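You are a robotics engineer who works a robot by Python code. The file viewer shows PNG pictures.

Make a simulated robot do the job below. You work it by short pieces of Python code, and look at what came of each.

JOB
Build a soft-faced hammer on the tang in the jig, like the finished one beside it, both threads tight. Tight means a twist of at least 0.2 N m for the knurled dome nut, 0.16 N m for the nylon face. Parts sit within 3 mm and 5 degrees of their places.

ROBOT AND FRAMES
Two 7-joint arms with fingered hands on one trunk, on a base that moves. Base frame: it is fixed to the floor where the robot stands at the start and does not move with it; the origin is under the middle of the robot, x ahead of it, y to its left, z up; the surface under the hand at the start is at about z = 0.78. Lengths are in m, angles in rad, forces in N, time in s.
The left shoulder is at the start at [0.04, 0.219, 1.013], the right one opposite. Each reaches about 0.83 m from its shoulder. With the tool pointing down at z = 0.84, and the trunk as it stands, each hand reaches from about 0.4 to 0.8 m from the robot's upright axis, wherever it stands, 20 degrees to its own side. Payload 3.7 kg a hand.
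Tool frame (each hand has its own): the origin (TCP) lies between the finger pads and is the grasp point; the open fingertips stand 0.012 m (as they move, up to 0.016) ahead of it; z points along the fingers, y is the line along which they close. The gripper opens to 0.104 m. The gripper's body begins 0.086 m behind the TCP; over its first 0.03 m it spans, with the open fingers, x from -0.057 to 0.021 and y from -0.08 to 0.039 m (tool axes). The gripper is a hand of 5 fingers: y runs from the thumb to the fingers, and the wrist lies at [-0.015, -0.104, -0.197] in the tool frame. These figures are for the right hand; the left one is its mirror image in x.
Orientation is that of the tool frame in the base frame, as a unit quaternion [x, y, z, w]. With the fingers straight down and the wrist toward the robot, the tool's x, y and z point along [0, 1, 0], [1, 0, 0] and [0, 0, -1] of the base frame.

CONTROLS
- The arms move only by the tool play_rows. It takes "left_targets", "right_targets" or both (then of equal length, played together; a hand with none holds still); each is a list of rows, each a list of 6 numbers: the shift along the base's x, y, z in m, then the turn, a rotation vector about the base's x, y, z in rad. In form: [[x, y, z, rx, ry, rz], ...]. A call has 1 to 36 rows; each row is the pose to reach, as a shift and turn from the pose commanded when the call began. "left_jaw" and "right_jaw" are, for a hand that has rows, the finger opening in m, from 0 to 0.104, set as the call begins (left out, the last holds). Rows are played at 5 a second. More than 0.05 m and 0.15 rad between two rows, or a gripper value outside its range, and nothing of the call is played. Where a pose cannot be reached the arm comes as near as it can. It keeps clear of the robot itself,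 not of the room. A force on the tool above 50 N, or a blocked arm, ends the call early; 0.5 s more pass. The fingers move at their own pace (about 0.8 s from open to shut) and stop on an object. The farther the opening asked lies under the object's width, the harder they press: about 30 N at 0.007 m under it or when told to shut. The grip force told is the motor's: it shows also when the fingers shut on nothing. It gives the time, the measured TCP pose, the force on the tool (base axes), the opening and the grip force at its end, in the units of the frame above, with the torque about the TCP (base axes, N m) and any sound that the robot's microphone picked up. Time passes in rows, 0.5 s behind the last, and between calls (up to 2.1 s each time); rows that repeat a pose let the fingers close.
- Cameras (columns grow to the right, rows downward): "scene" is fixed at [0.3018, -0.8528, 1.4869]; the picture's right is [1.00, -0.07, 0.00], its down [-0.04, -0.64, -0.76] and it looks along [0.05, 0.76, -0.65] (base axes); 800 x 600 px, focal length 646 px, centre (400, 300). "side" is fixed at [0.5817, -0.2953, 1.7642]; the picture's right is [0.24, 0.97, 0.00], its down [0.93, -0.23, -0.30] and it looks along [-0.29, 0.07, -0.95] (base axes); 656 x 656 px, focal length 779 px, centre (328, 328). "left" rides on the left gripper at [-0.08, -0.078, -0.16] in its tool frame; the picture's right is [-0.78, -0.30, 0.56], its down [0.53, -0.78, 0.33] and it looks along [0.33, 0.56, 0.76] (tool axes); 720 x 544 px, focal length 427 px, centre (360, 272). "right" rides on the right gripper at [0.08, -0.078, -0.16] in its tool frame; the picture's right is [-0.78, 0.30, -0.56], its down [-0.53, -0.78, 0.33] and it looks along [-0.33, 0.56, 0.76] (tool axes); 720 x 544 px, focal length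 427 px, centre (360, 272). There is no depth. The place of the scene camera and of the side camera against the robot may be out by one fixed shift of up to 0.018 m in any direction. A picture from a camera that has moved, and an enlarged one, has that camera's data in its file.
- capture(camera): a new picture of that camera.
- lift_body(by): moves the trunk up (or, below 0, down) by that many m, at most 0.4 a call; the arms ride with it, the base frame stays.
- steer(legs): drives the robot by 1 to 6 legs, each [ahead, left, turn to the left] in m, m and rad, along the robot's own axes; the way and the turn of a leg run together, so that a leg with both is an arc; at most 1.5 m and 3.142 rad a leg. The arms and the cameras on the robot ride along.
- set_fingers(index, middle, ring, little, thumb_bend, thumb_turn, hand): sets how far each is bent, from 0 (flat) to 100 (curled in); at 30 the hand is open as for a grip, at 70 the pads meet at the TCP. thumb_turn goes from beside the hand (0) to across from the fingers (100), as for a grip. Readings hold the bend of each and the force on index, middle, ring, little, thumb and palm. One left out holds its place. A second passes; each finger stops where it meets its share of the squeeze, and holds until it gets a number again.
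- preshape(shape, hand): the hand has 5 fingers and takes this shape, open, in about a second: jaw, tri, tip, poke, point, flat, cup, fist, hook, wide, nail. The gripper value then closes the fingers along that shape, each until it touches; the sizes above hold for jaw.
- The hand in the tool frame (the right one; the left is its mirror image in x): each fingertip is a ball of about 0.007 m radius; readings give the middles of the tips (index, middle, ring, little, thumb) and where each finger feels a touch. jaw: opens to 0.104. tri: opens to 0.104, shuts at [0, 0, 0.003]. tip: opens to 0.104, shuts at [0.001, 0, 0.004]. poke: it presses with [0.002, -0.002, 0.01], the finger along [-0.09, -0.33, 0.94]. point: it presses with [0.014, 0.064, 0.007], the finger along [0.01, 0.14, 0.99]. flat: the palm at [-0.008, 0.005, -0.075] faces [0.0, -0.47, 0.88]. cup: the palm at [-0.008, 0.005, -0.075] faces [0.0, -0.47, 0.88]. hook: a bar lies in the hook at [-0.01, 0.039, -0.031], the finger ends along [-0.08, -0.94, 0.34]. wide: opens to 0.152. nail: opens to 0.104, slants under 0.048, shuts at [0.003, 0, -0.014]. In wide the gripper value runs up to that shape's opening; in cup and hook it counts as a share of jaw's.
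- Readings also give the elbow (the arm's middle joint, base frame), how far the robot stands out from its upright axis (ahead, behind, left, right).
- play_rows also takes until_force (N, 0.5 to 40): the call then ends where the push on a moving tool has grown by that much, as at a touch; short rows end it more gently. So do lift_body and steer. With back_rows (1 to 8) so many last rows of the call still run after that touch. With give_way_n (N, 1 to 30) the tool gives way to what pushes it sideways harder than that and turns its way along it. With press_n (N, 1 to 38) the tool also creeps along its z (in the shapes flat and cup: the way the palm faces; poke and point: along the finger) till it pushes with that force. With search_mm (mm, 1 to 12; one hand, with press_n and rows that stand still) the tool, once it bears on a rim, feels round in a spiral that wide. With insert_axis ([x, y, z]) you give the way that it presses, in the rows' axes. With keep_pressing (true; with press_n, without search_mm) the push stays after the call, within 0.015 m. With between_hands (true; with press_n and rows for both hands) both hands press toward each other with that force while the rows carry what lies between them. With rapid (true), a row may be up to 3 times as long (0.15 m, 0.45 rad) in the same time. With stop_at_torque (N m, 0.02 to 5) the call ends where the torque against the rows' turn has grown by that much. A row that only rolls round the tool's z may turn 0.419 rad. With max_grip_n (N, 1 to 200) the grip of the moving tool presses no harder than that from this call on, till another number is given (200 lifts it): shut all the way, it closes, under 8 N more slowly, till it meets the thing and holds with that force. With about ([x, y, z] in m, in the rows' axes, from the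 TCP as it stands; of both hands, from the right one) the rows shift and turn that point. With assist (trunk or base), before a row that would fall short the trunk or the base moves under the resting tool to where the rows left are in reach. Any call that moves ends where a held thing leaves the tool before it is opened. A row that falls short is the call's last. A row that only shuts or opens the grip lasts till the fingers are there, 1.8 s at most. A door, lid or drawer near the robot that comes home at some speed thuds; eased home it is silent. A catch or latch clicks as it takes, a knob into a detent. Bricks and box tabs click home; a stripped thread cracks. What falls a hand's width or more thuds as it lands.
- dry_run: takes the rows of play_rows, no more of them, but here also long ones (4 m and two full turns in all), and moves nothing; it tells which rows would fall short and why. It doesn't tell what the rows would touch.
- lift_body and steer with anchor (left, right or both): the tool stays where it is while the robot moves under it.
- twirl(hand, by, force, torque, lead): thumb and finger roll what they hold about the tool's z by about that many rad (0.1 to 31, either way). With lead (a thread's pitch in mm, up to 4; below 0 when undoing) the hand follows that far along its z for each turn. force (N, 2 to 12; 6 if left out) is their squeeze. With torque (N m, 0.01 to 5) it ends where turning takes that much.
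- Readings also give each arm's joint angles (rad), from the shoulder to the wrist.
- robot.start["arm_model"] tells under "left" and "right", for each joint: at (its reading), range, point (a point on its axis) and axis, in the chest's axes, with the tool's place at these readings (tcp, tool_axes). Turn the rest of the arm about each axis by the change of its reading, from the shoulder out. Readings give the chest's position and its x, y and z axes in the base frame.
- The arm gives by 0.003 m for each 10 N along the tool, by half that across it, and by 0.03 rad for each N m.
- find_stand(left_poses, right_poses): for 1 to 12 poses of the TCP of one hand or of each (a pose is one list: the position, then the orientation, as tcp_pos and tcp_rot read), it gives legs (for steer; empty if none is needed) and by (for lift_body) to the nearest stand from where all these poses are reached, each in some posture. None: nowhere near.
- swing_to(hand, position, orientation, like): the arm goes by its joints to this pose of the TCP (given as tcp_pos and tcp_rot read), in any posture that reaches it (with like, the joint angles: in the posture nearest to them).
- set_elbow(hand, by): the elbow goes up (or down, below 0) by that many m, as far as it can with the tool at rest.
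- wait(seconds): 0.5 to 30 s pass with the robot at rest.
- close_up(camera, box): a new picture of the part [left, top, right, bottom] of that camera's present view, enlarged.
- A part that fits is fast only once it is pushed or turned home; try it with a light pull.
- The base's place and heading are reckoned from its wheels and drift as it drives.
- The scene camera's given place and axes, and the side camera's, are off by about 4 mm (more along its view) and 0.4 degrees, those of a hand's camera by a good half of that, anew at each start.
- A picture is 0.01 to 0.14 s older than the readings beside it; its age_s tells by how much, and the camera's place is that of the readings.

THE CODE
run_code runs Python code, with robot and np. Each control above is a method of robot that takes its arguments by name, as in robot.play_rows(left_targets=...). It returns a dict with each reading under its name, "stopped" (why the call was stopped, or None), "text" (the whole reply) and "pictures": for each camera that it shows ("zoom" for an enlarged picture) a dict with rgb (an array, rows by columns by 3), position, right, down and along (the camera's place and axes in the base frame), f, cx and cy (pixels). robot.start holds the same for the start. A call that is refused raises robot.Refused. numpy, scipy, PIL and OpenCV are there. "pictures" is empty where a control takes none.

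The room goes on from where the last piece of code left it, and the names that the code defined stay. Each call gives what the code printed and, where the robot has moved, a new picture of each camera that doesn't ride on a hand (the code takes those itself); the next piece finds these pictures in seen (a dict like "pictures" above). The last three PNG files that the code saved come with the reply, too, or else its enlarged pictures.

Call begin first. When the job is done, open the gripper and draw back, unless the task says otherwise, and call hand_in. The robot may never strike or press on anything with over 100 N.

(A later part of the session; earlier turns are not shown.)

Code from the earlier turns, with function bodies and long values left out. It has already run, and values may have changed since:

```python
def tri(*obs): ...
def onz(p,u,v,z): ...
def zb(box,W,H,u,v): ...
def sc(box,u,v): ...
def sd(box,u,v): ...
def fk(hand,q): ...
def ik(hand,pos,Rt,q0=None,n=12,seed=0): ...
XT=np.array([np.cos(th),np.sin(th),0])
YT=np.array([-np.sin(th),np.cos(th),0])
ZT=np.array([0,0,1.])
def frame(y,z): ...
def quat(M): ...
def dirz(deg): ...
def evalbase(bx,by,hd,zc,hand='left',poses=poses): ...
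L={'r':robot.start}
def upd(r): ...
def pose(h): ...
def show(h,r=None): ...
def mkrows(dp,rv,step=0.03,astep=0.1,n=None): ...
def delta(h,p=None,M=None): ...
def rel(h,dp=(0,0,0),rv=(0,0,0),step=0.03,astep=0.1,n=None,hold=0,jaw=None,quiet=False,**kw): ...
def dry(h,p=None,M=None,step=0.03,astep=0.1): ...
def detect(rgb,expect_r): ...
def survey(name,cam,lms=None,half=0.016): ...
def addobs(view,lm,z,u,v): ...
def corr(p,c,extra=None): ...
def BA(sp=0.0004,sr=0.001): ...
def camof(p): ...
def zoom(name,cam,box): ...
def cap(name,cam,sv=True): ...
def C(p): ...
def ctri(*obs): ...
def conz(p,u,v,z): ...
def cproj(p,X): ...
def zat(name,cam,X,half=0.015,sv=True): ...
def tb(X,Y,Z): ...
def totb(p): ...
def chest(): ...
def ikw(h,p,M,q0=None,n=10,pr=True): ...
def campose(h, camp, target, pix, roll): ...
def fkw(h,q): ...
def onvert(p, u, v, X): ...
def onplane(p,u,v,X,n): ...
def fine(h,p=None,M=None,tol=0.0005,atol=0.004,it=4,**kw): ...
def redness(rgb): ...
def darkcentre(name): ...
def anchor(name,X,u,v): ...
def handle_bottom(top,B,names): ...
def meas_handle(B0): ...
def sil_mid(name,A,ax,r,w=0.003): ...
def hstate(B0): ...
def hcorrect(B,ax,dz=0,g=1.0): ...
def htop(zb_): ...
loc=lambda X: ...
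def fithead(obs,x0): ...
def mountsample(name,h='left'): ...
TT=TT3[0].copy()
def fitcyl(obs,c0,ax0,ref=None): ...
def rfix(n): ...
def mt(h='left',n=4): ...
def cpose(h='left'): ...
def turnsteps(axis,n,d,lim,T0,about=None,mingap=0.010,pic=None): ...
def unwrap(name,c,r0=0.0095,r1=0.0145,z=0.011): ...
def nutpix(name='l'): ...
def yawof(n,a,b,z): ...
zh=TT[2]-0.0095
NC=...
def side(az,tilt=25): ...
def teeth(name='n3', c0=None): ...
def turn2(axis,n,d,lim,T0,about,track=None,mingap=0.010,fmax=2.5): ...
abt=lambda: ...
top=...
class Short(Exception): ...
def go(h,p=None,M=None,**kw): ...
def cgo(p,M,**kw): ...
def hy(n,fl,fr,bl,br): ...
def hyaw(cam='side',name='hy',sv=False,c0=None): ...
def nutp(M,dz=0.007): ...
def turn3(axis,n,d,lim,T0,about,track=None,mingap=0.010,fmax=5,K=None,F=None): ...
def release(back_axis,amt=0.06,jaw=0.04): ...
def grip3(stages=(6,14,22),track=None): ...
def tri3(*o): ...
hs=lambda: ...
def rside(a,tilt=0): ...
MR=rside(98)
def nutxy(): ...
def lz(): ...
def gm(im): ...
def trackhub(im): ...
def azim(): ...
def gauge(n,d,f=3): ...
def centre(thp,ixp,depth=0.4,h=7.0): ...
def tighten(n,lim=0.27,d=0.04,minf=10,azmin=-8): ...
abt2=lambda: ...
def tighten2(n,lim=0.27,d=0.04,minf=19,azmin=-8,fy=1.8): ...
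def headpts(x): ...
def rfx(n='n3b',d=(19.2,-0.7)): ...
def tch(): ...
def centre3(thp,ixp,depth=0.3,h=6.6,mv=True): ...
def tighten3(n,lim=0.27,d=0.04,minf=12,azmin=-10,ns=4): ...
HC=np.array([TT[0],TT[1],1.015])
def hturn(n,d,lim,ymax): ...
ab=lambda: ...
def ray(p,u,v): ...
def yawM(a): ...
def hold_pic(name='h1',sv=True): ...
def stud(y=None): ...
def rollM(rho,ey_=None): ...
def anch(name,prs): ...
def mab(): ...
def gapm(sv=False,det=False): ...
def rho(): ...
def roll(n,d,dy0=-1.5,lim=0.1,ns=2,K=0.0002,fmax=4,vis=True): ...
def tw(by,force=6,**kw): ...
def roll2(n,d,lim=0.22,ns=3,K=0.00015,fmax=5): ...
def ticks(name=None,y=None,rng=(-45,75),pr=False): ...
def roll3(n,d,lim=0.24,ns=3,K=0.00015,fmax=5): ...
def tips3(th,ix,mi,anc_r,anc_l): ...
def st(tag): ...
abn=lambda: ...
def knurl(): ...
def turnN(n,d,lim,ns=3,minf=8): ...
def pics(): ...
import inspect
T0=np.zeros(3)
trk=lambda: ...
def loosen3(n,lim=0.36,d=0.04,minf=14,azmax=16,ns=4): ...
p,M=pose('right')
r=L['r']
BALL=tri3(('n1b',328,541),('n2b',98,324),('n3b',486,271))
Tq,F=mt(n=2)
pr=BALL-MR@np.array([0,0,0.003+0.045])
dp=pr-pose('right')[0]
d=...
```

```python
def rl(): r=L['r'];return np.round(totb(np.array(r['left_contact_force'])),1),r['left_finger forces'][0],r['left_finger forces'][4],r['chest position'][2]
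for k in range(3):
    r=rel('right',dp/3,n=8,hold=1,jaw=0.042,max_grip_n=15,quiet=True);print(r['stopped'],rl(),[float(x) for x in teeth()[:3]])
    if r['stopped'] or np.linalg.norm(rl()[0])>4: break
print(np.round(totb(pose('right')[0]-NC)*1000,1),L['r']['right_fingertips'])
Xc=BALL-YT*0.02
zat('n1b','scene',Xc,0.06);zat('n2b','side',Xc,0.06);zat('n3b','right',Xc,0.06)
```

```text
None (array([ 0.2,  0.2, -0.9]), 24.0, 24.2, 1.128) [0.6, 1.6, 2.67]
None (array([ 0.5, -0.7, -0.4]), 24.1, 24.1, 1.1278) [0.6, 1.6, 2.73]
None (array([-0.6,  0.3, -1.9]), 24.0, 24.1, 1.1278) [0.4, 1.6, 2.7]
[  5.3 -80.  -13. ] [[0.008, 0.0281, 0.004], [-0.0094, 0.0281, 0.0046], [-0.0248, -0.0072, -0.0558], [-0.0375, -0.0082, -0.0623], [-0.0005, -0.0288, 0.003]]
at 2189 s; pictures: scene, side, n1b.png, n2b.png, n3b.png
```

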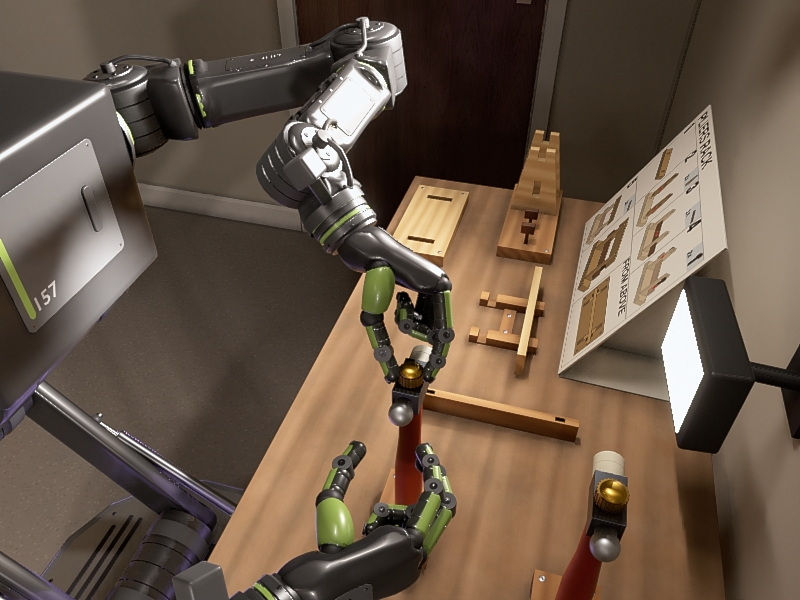

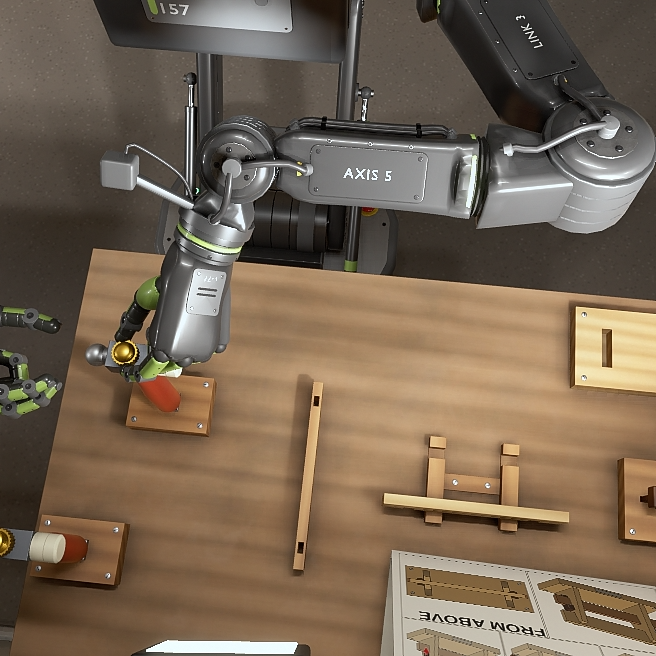

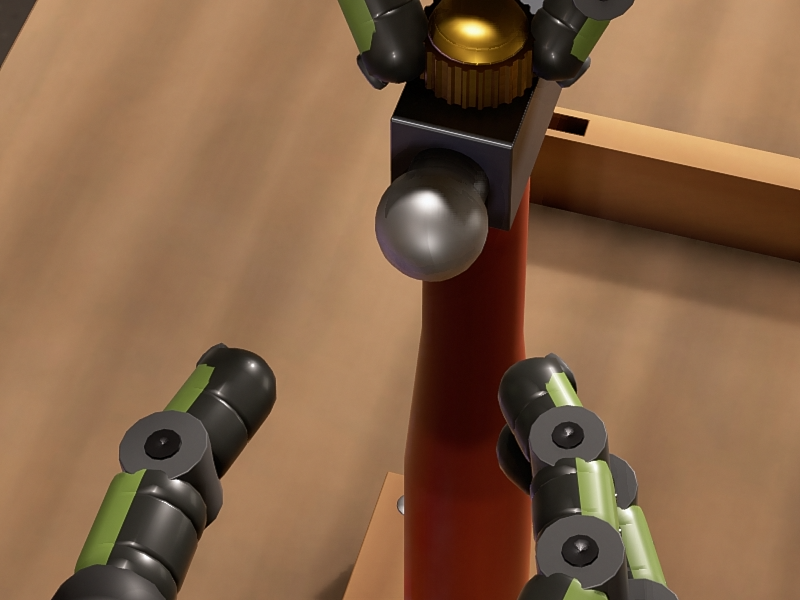

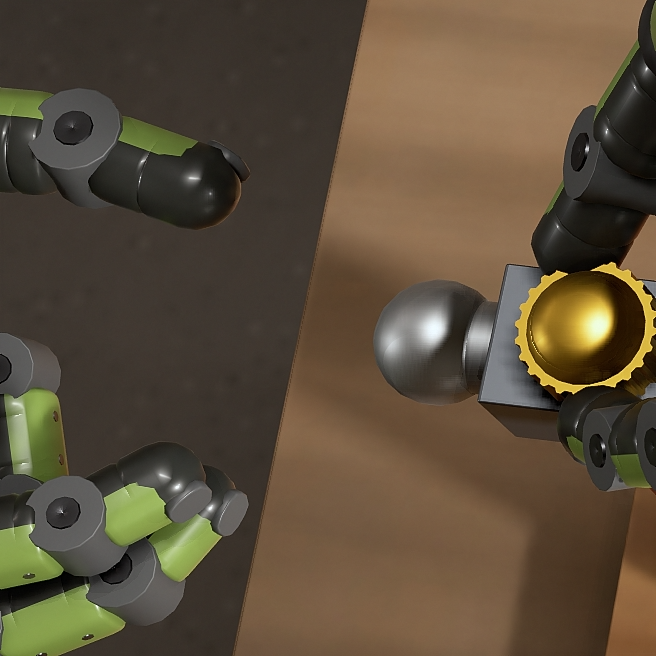

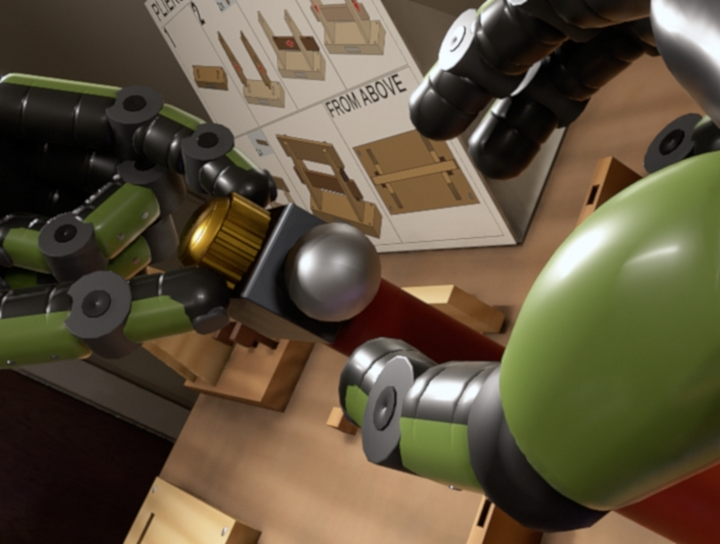

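```python
B2=tri3(('n1b',431,224),('n2b',434,342));TH=tri3(('n1b',238,385),('n2b',200,187))
print(np.round(totb(B2-NC)*1000,1),np.round(totb(TH-NC)*1000,1))
p,M=pose('right');print(np.round(totb(p+M@np.array(L['r']['right_fingertips'][4])-NC)*1000,1))
mv=B2+tb(-0.0225,-0.0005,0)-TH;print(np.round(totb(mv)*1000,1))
```

```text
[  0.3 -32.3 -12. ] [-24.2 -80.8 -11.9]
[-23.6 -81.  -13.4]
[ 2.  47.9 -0.1]
at 2189 s; pictures: none, as the robot has not moved
```

```python
r=rel('right',mv,n=12,hold=1,until_force=2,quiet=True);print(r['stopped'],rl())
Xc=BALL+YT*0.012
zat('n1b','scene',Xc,0.045);zat('n2b','side',Xc,0.045)
print(hyaw('side')[0],hs(),teeth())
```

```text
None (array([-0.7, -0.1,  0. ]), 24.0, 24.2, 1.1291)
[0.64, 2.32, -1.14] [0.87, 1.49, -1.3] (np.float64(0.6), np.float64(2.0), 2.59, np.float64(0.228))
at 2192 s; pictures: scene, side, n1b.png, n2b.png
```

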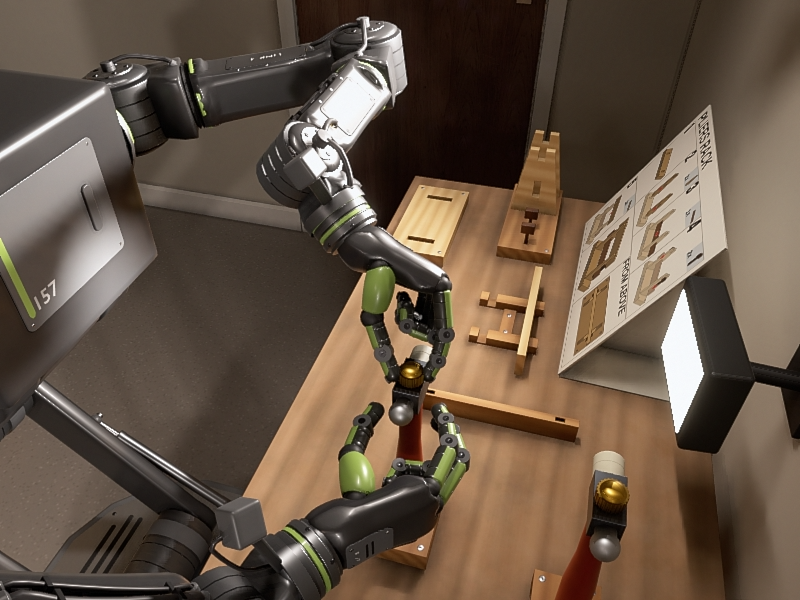

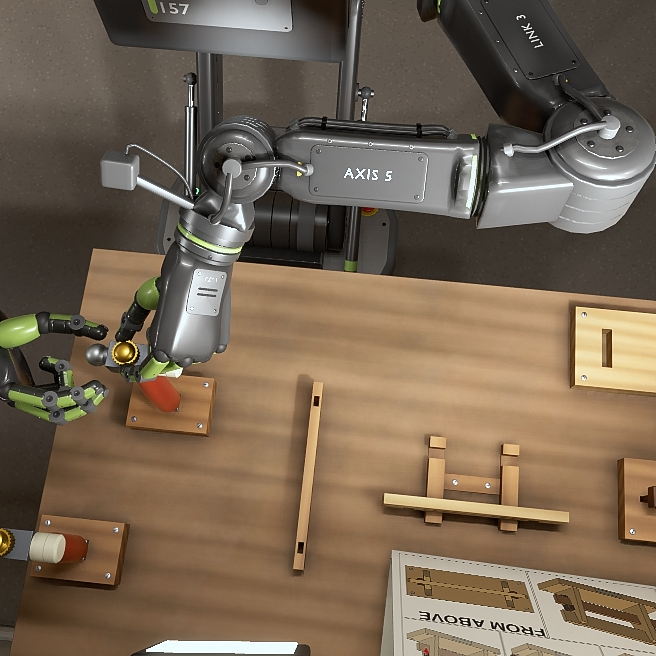

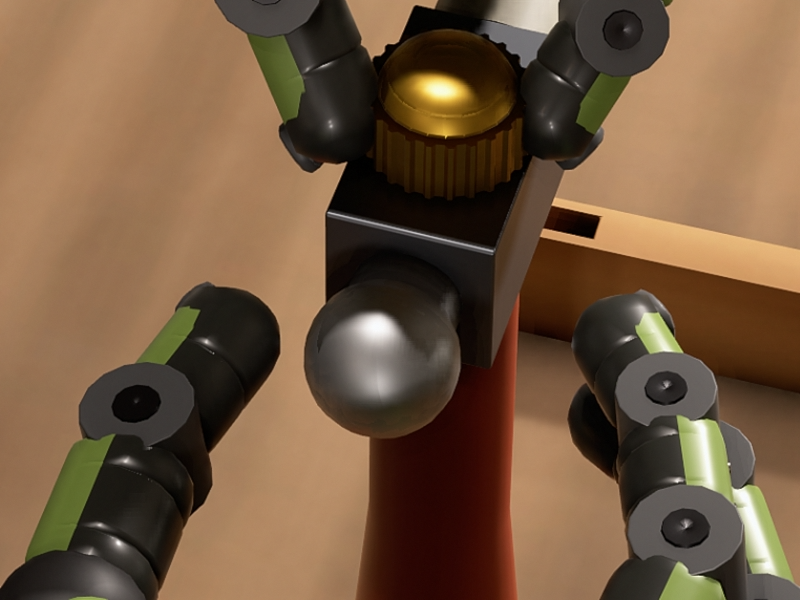

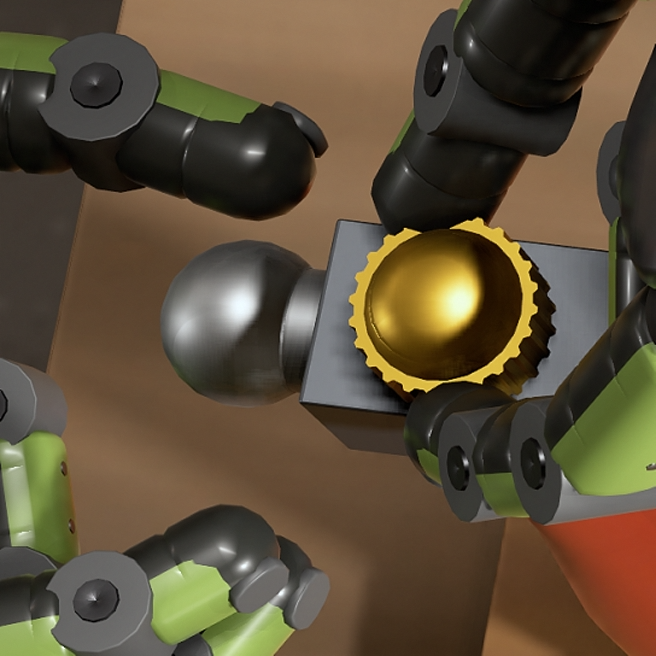

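```python
def mr(n=2):
    Fs=[];Fl=[]
    for i in range(n):
        r=upd(robot.wait(seconds=0.5));Fs.append(r['right_mean force']);Fl.append(r['left_mean force'])
    return totb(np.mean(Fs,0)),totb(np.mean(Fl,0))
Fr0,Fl0=mr(3);print(Fr0,Fl0)
def nudge(n,step=0.001,fmax=7,ymax=3.2):
    for i in range(n):
        r=rel('right',XT*step,n=2,hold=1,quiet=True);Fr,Fl=mr();ys=hyaw('side')[0];r2=L['r']
        print(i,r['stopped'],'Fr',np.round(Fr-Fr0,1),'Fl',np.round(Fl,1),r2['right_finger forces'][4],r2['left_finger forces'][0],r2['left_finger forces'][4],ys,hs(),[float(x) for x in teeth()[:3]])
        if r['stopped'] or np.linalg.norm(Fr-Fr0)>fmax or ys[2]>ymax or min(r2['left_finger forces'][0],r2['left_finger forces'][4])<15 or abs(ys[0])>4: print('halt');break
rel('right',XT*0.002,n=2,hold=1,quiet=True,until_force=2)
nudge(6)
```

```text
[-0.0048 -0.172   0.0167] [ 0.0473 -0.1105 -0.6733]
0 None Fr [-0.1  0.2 -0.1] Fl [-0.1 -0.4 -0.6] 0.0 24.1 24.2 [0.56, 2.34, -1.18] [0.77, 1.51, -1.17] [0.4, 2.0, 2.57]
1 None Fr [-0.2 -0.1 -0.1] Fl [ 0.  -0.1 -0.1] 0.0 24.2 24.3 [0.52, 2.48, -1.26] [0.76, 1.63, -1.34] [0.4, 2.2, 2.51]
2 None Fr [-0.4  0.1 -0.1] Fl [ 0.4 -0.3 -0.1] 0.5 24.3 23.9 [0.63, 2.56, -1.19] [0.86, 1.73, -1.38] [0.6, 2.2, 2.51]
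3 None Fr [-0.9 -0.2 -0.3] Fl [ 0.7 -0.1 -0.3] 1.1 24.5 23.7 [0.79, 2.49, -1.06] [0.99, 1.67, -1.23] [0.6, 2.2, 2.58]
4 None Fr [-1.8 -0.5  0.2] Fl [ 1.4 -0.2 -0.6] 1.9 25.5 24.0 [1.07, 2.31, -0.92] [1.29, 1.52, -1.12] [1.0, 2.0, 2.68]
5 None Fr [-2.6 -0.3  1. ] Fl [ 2.8 -0.1 -0.7] 3.6 26.1 23.3 [1.51, 2.26, -0.61] [1.73, 1.52, -0.74] [1.4, 2.0, 2.93]
at 2205 s; pictures: scene, side, 5868_zoom.png, 5870_zoom.png, 5872_zoom.png
```

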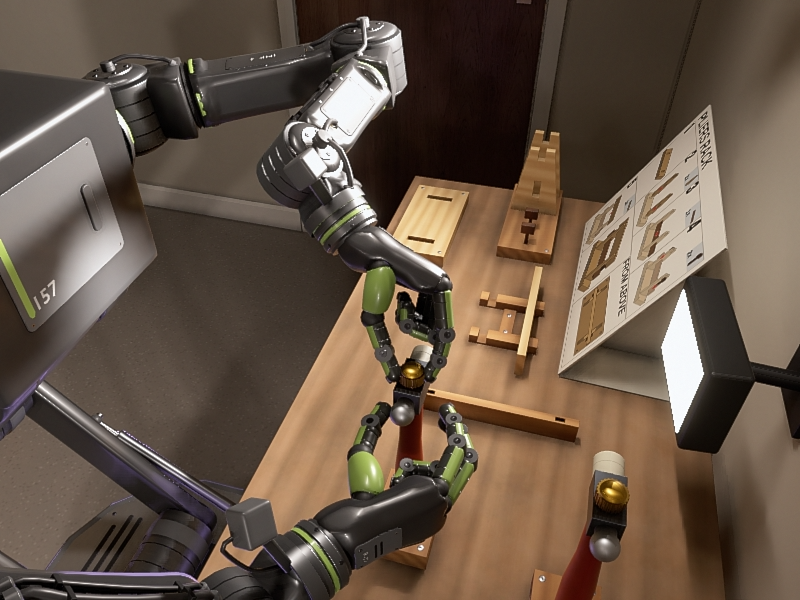

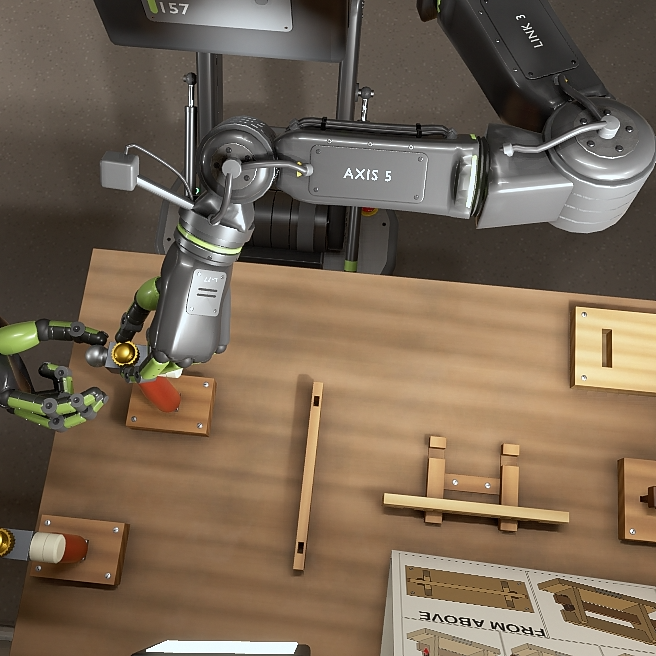

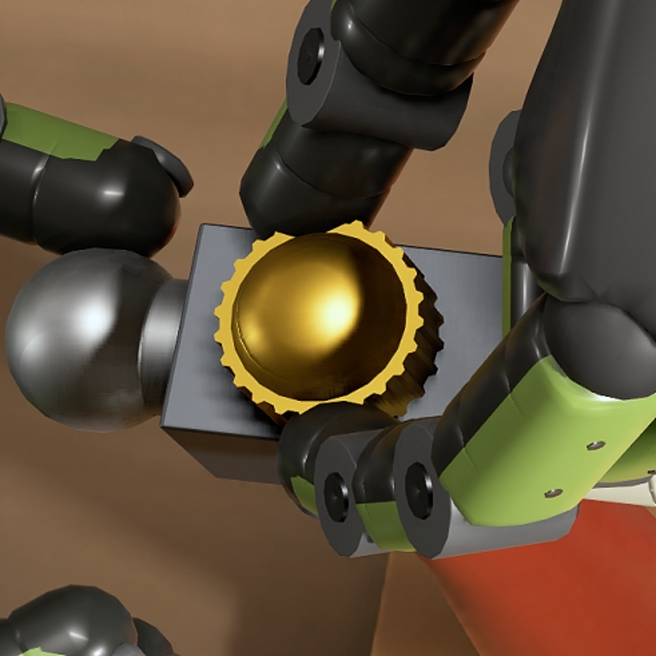

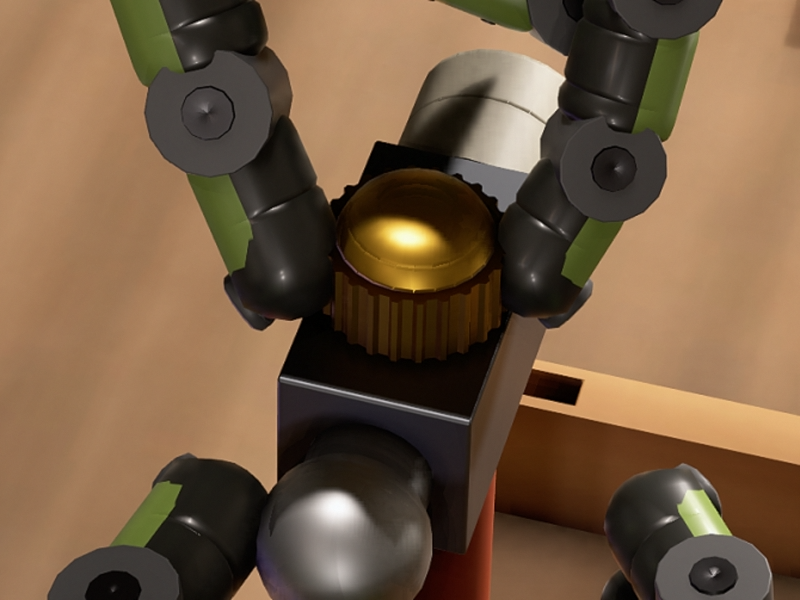

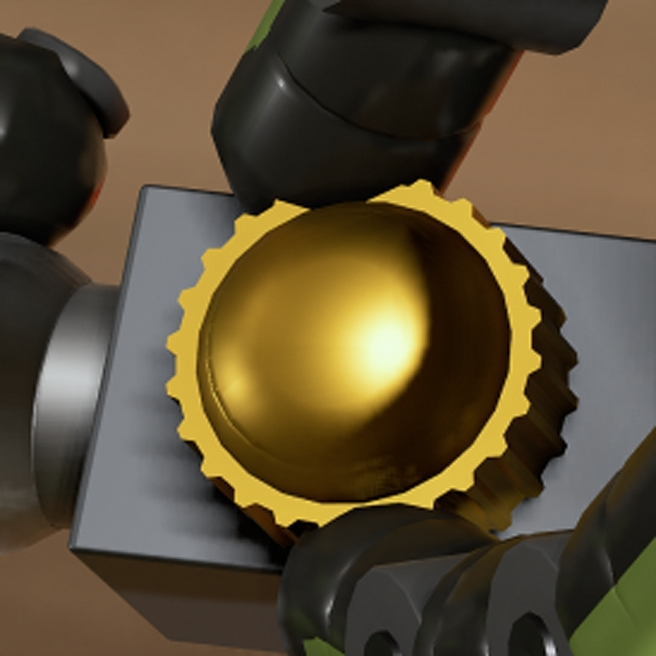

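```python
nudge(5,fmax=6.5)
```

```text
0 None Fr [-4.2  0.2  0.9] Fl [ 3.5 -0.6 -1. ] 4.4 26.4 23.1 [1.81, 2.19, -0.44] [1.99, 1.46, -0.74] [1.8, 1.8, 3.1]
1 None Fr [-5.  -0.2  1.1] Fl [ 4.2 -0.5 -1.2] 5.4 26.7 22.6 [2.21, 2.3, -0.27] [2.38, 1.54, -0.44] [2.2, 2.0, 3.34]
2 None Fr [-6.4 -1.   0.6] Fl [ 5.4 -0.  -1. ] 6.9 27.4 22.0 [2.76, 2.89, -0.19] [2.95, 2.2, -0.62] [2.8, 2.6, 3.25]
halt
at 2210 s; pictures: scene, side, 5896_zoom.png, 5898_zoom.png, 5900_zoom.png
```

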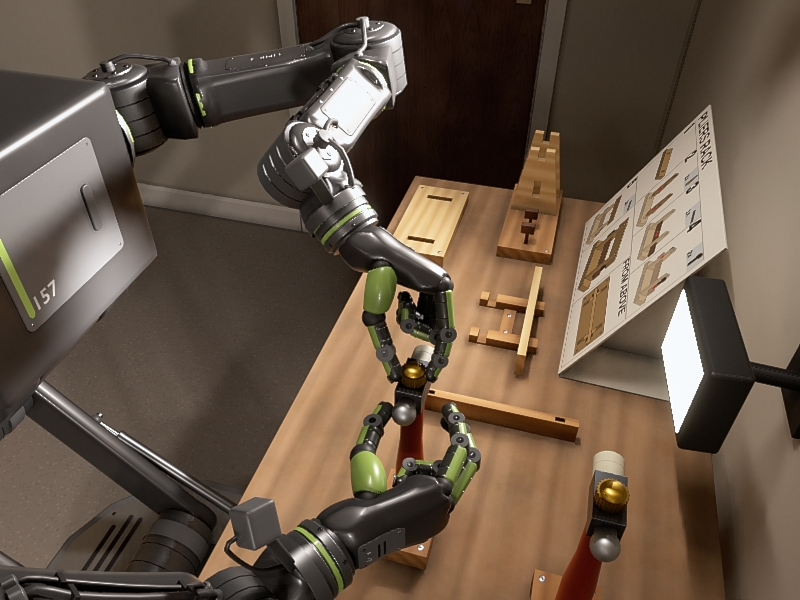

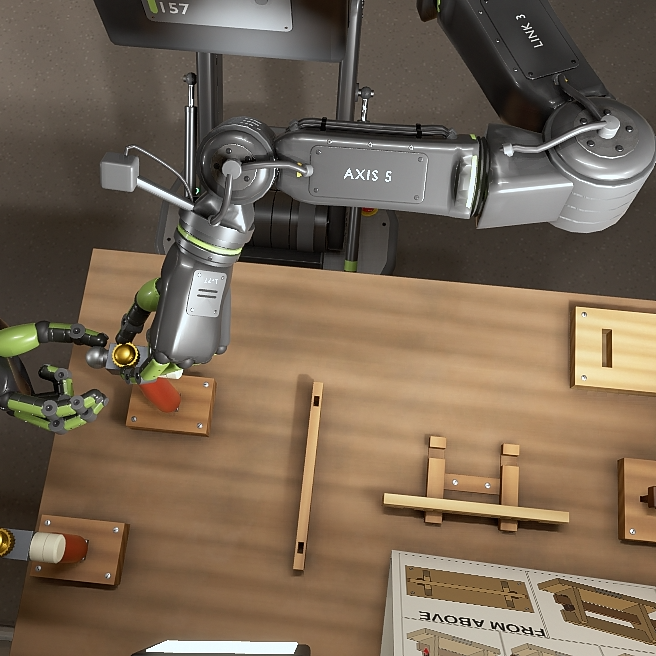

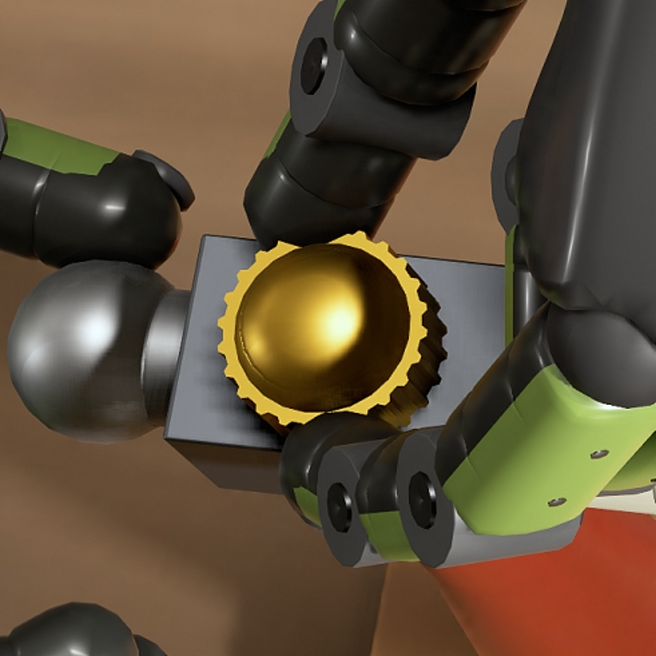

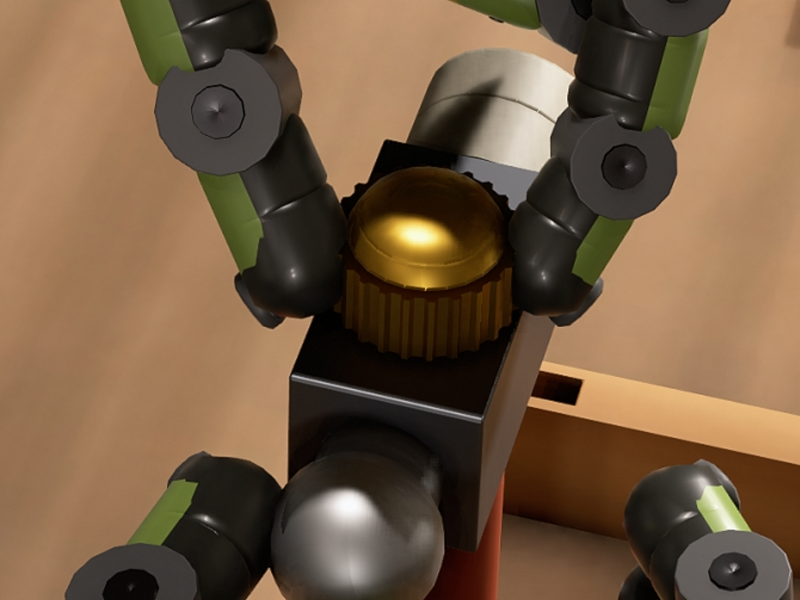

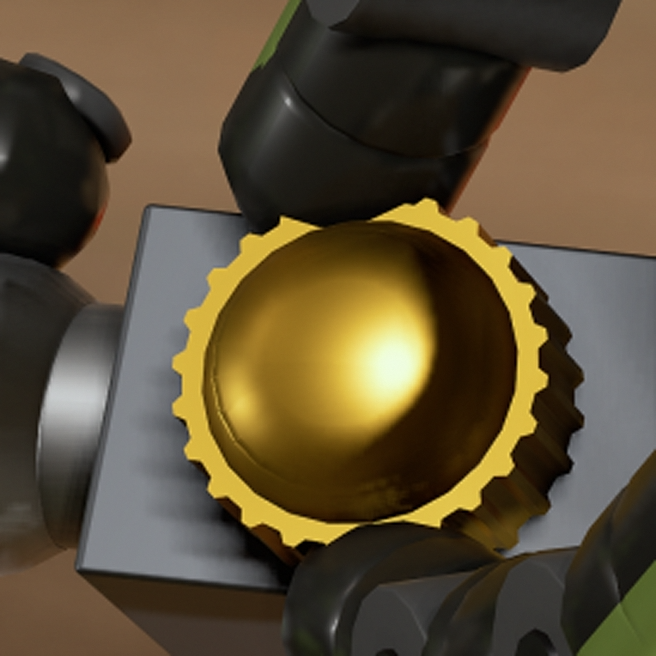

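```python
def ease(n,d=0.035,ymax=3.2,azmax=32):
    for i in range(n):
        if azim()>azmax: print('end');break
        r=rel('left',[0,0,0],ZT*d,n=2,hold=1,quiet=True,about=list(map(float,abt2())));Tq,Fw=mt(n=3);r2=L['r'];Fr=totb(np.array(r2['right_mean force']))-Fr0
        t=((Tq-T0)-np.cross(abt2(),Fw))[2];ys=hyaw('side')[0];ft=np.array(r2['left_fingertips'])
        print('az %.1f'%azim(),r['stopped'],'twist %.3f'%t,'Fr',np.round(Fr,1),'Fl',np.round(totb(Fw),1),r2['left_finger forces'][0],r2['left_finger forces'][4],np.round(ft[[0,4]]*1000,1).tolist(),ys,hs(),[float(x) for x in teeth()[:3]])
        if r['stopped'] or abs(t)>0.3 or ys[2]>ymax or min(r2['left_finger forces'][0],r2['left_finger forces'][4])<15 or abs(ys[0])>4.5 or abs(ys[1])>4.5: print('halt');break
ease(4)
```

```text
az 19.5 None twist -0.017 Fr [-7.4 -1.2  0.6] Fl [ 5.9  0.6 -0.1] 27.9 22.0 [[0.4, 16.0, 4.0], [0.4, -15.7, 1.6]] [2.52, 2.87, 0.09] [2.74, 2.13, -0.14] [2.4, 2.6, 3.54]
az 21.4 None twist -0.074 Fr [-7.6 -1.7  0.3] Fl [ 6.1  0.5 -0.8] 28.1 22.1 [[0.4, 16.0, 4.0], [1.5, -16.0, 2.1]] [2.4, 2.87, 0.36] [2.64, 2.12, 0.24] [2.4, 2.6, 4.09]
az 23.2 None twist -0.090 Fr [-6.4 -1.8  0.4] Fl [ 5.8  0.8 -0.4] 27.8 22.2 [[0.4, 16.0, 4.0], [-0.9, -15.8, 1.9]] [2.49, 2.42, 0.91] [2.76, 1.69, 0.7] [2.4, 2.2, 4.83]
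az 25.2 None twist -0.064 Fr [-3.6 -1.8 -0.1] Fl [ 3.4  0.9 -0.3] 25.8 22.9 [[0.3, 16.4, 3.8], [0.0, -16.1, 3.2]] [1.82, 2.89, 5.89] [2.0, 2.09, 5.66] [1.8, 2.6, 9.77]
halt
at 2219 s; pictures: scene, side, 5937_zoom.png, 5939_zoom.png, 5941_zoom.png
```

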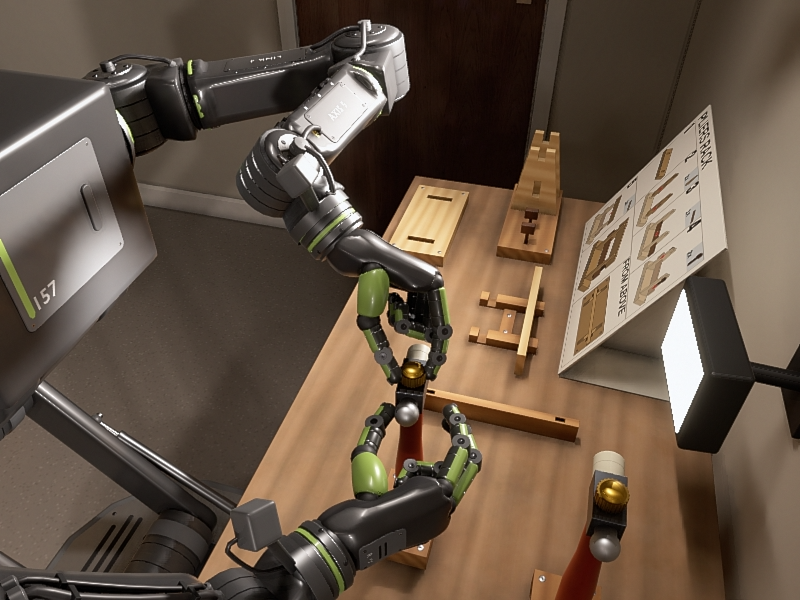

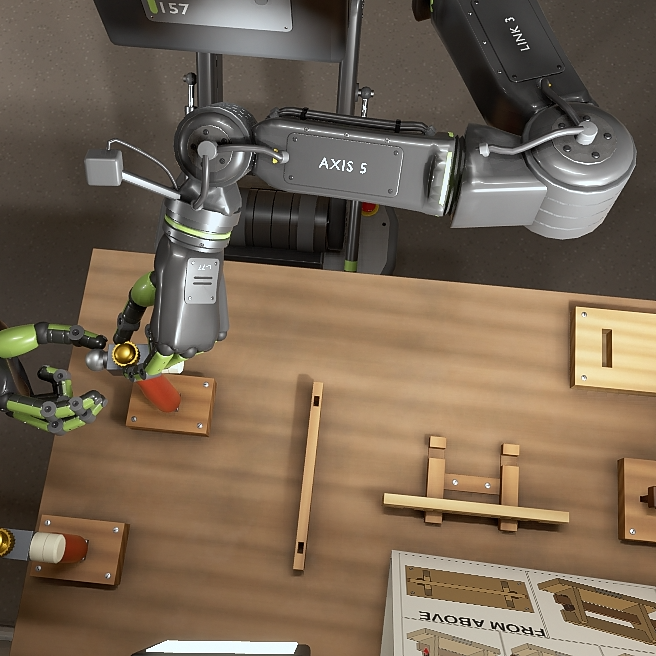

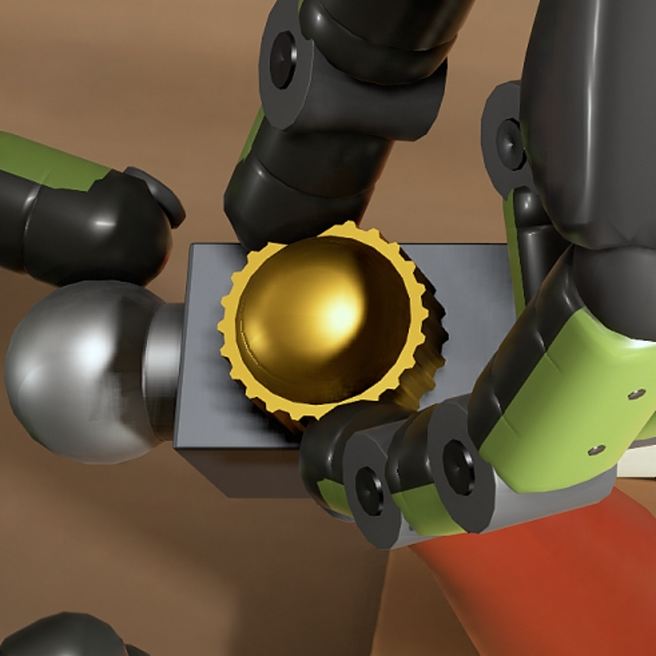

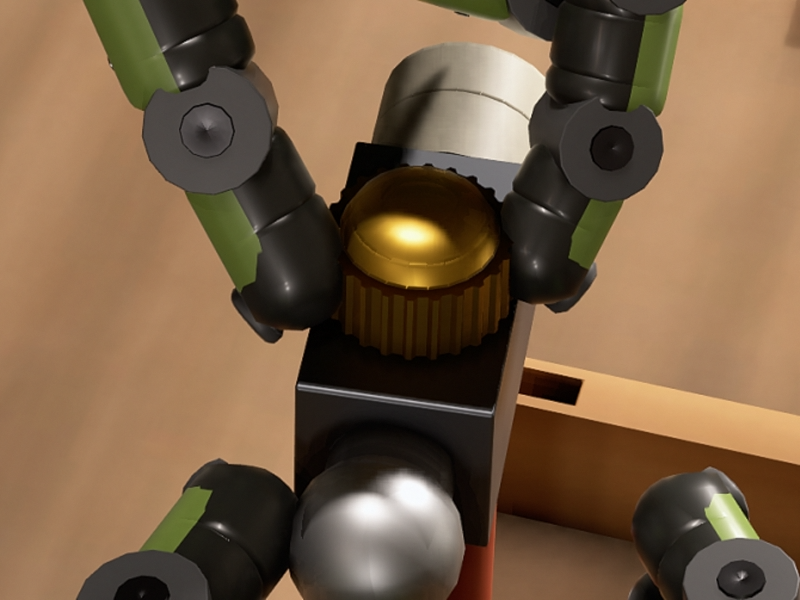

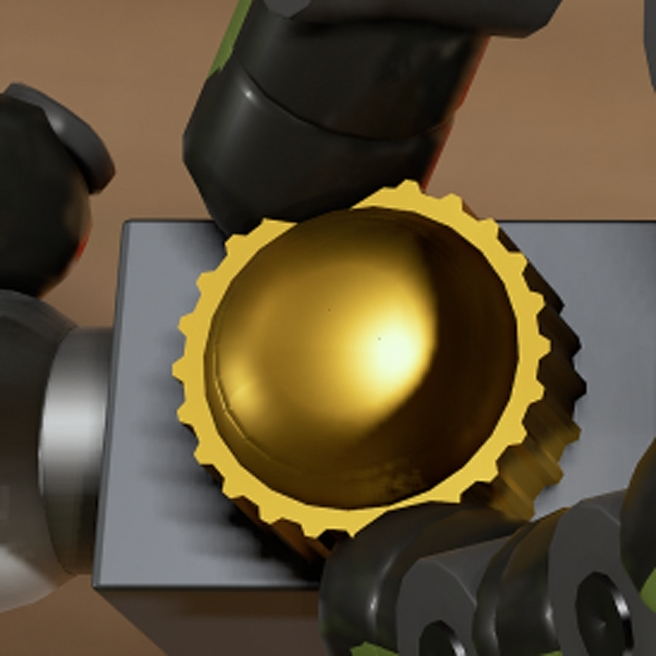

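```python
Bp=np.array([TT[0],TT[1],0.811])
zat('z1','side',Bp,0.03);zat('z2','right',Bp,0.04);zat('lz','left',Bp,0.04)
```

```text
at 2219 s; pictures: z1.png, z2.png, lz.png
```

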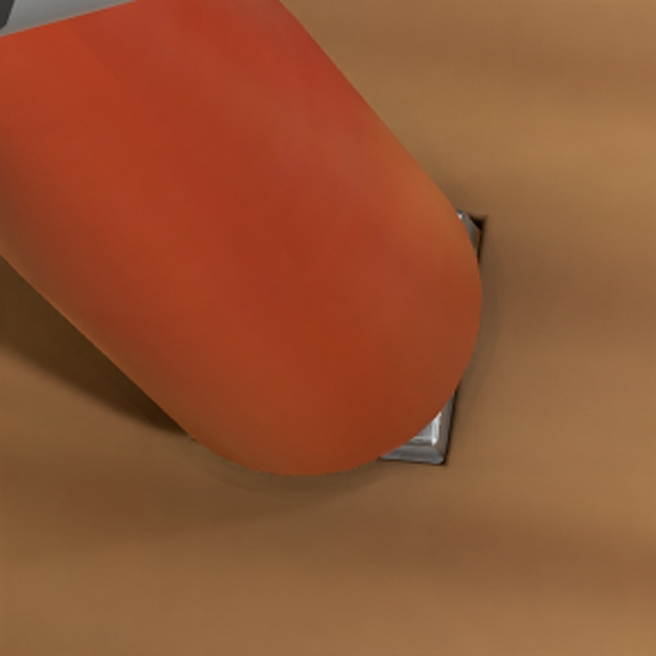

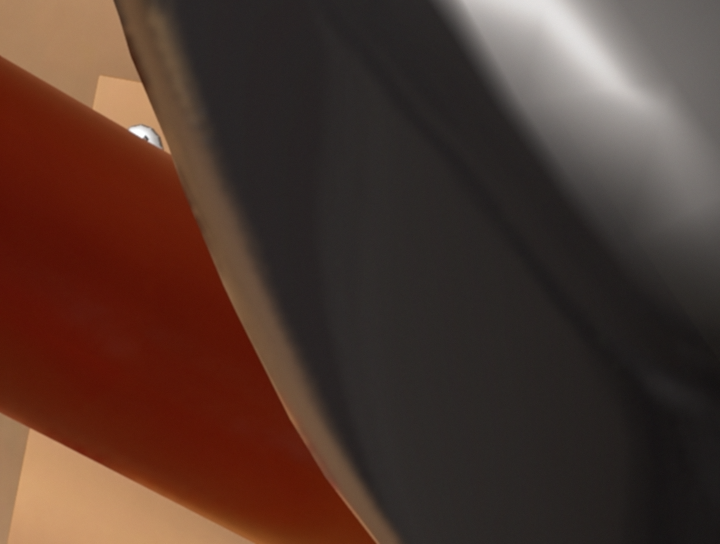

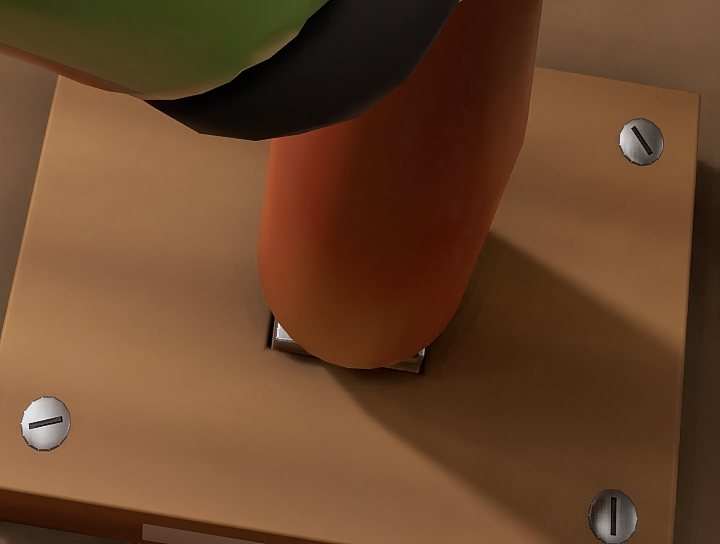

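```python
for k in range(3):
    r=rel('right',-XT*0.003,n=4,hold=1,quiet=True);Fr,Fl=mr();print(np.round(Fr-Fr0,1),np.round(Fl,1),hyaw('side')[0],hs(),[float(x) for x in teeth()[:3]])
Tq,Fw=mt(n=4);print(((Tq-T0)-np.cross(abt2(),Fw))[2],L['r']['left_finger forces'])
```

```text
[-1.1 -0.1 -0. ] [1.1 0.1 0.1] [0.66, 2.21, 5.77] [0.83, 1.32, 5.78] [0.6, 1.8, 9.84]
[ 0.   0.2 -0.1] [ 0.2 -0.1  0.1] [0.14, 2.39, 5.52] [0.42, 1.51, 5.28] [0.0, 2.0, 9.73]
[ 0.2  0.1 -0.2] [ 0.1 -0.2 -0.2] [0.14, 2.39, 5.52] [0.42, 1.51, 5.28] [0.0, 2.0, 9.72]
-0.06301124685471063 [25.7, 0.0, 0.1, 0.1, 25.7, 0.0]
at 2228 s; pictures: scene, side, 5971_zoom.png, 5973_zoom.png, 5975_zoom.png
```

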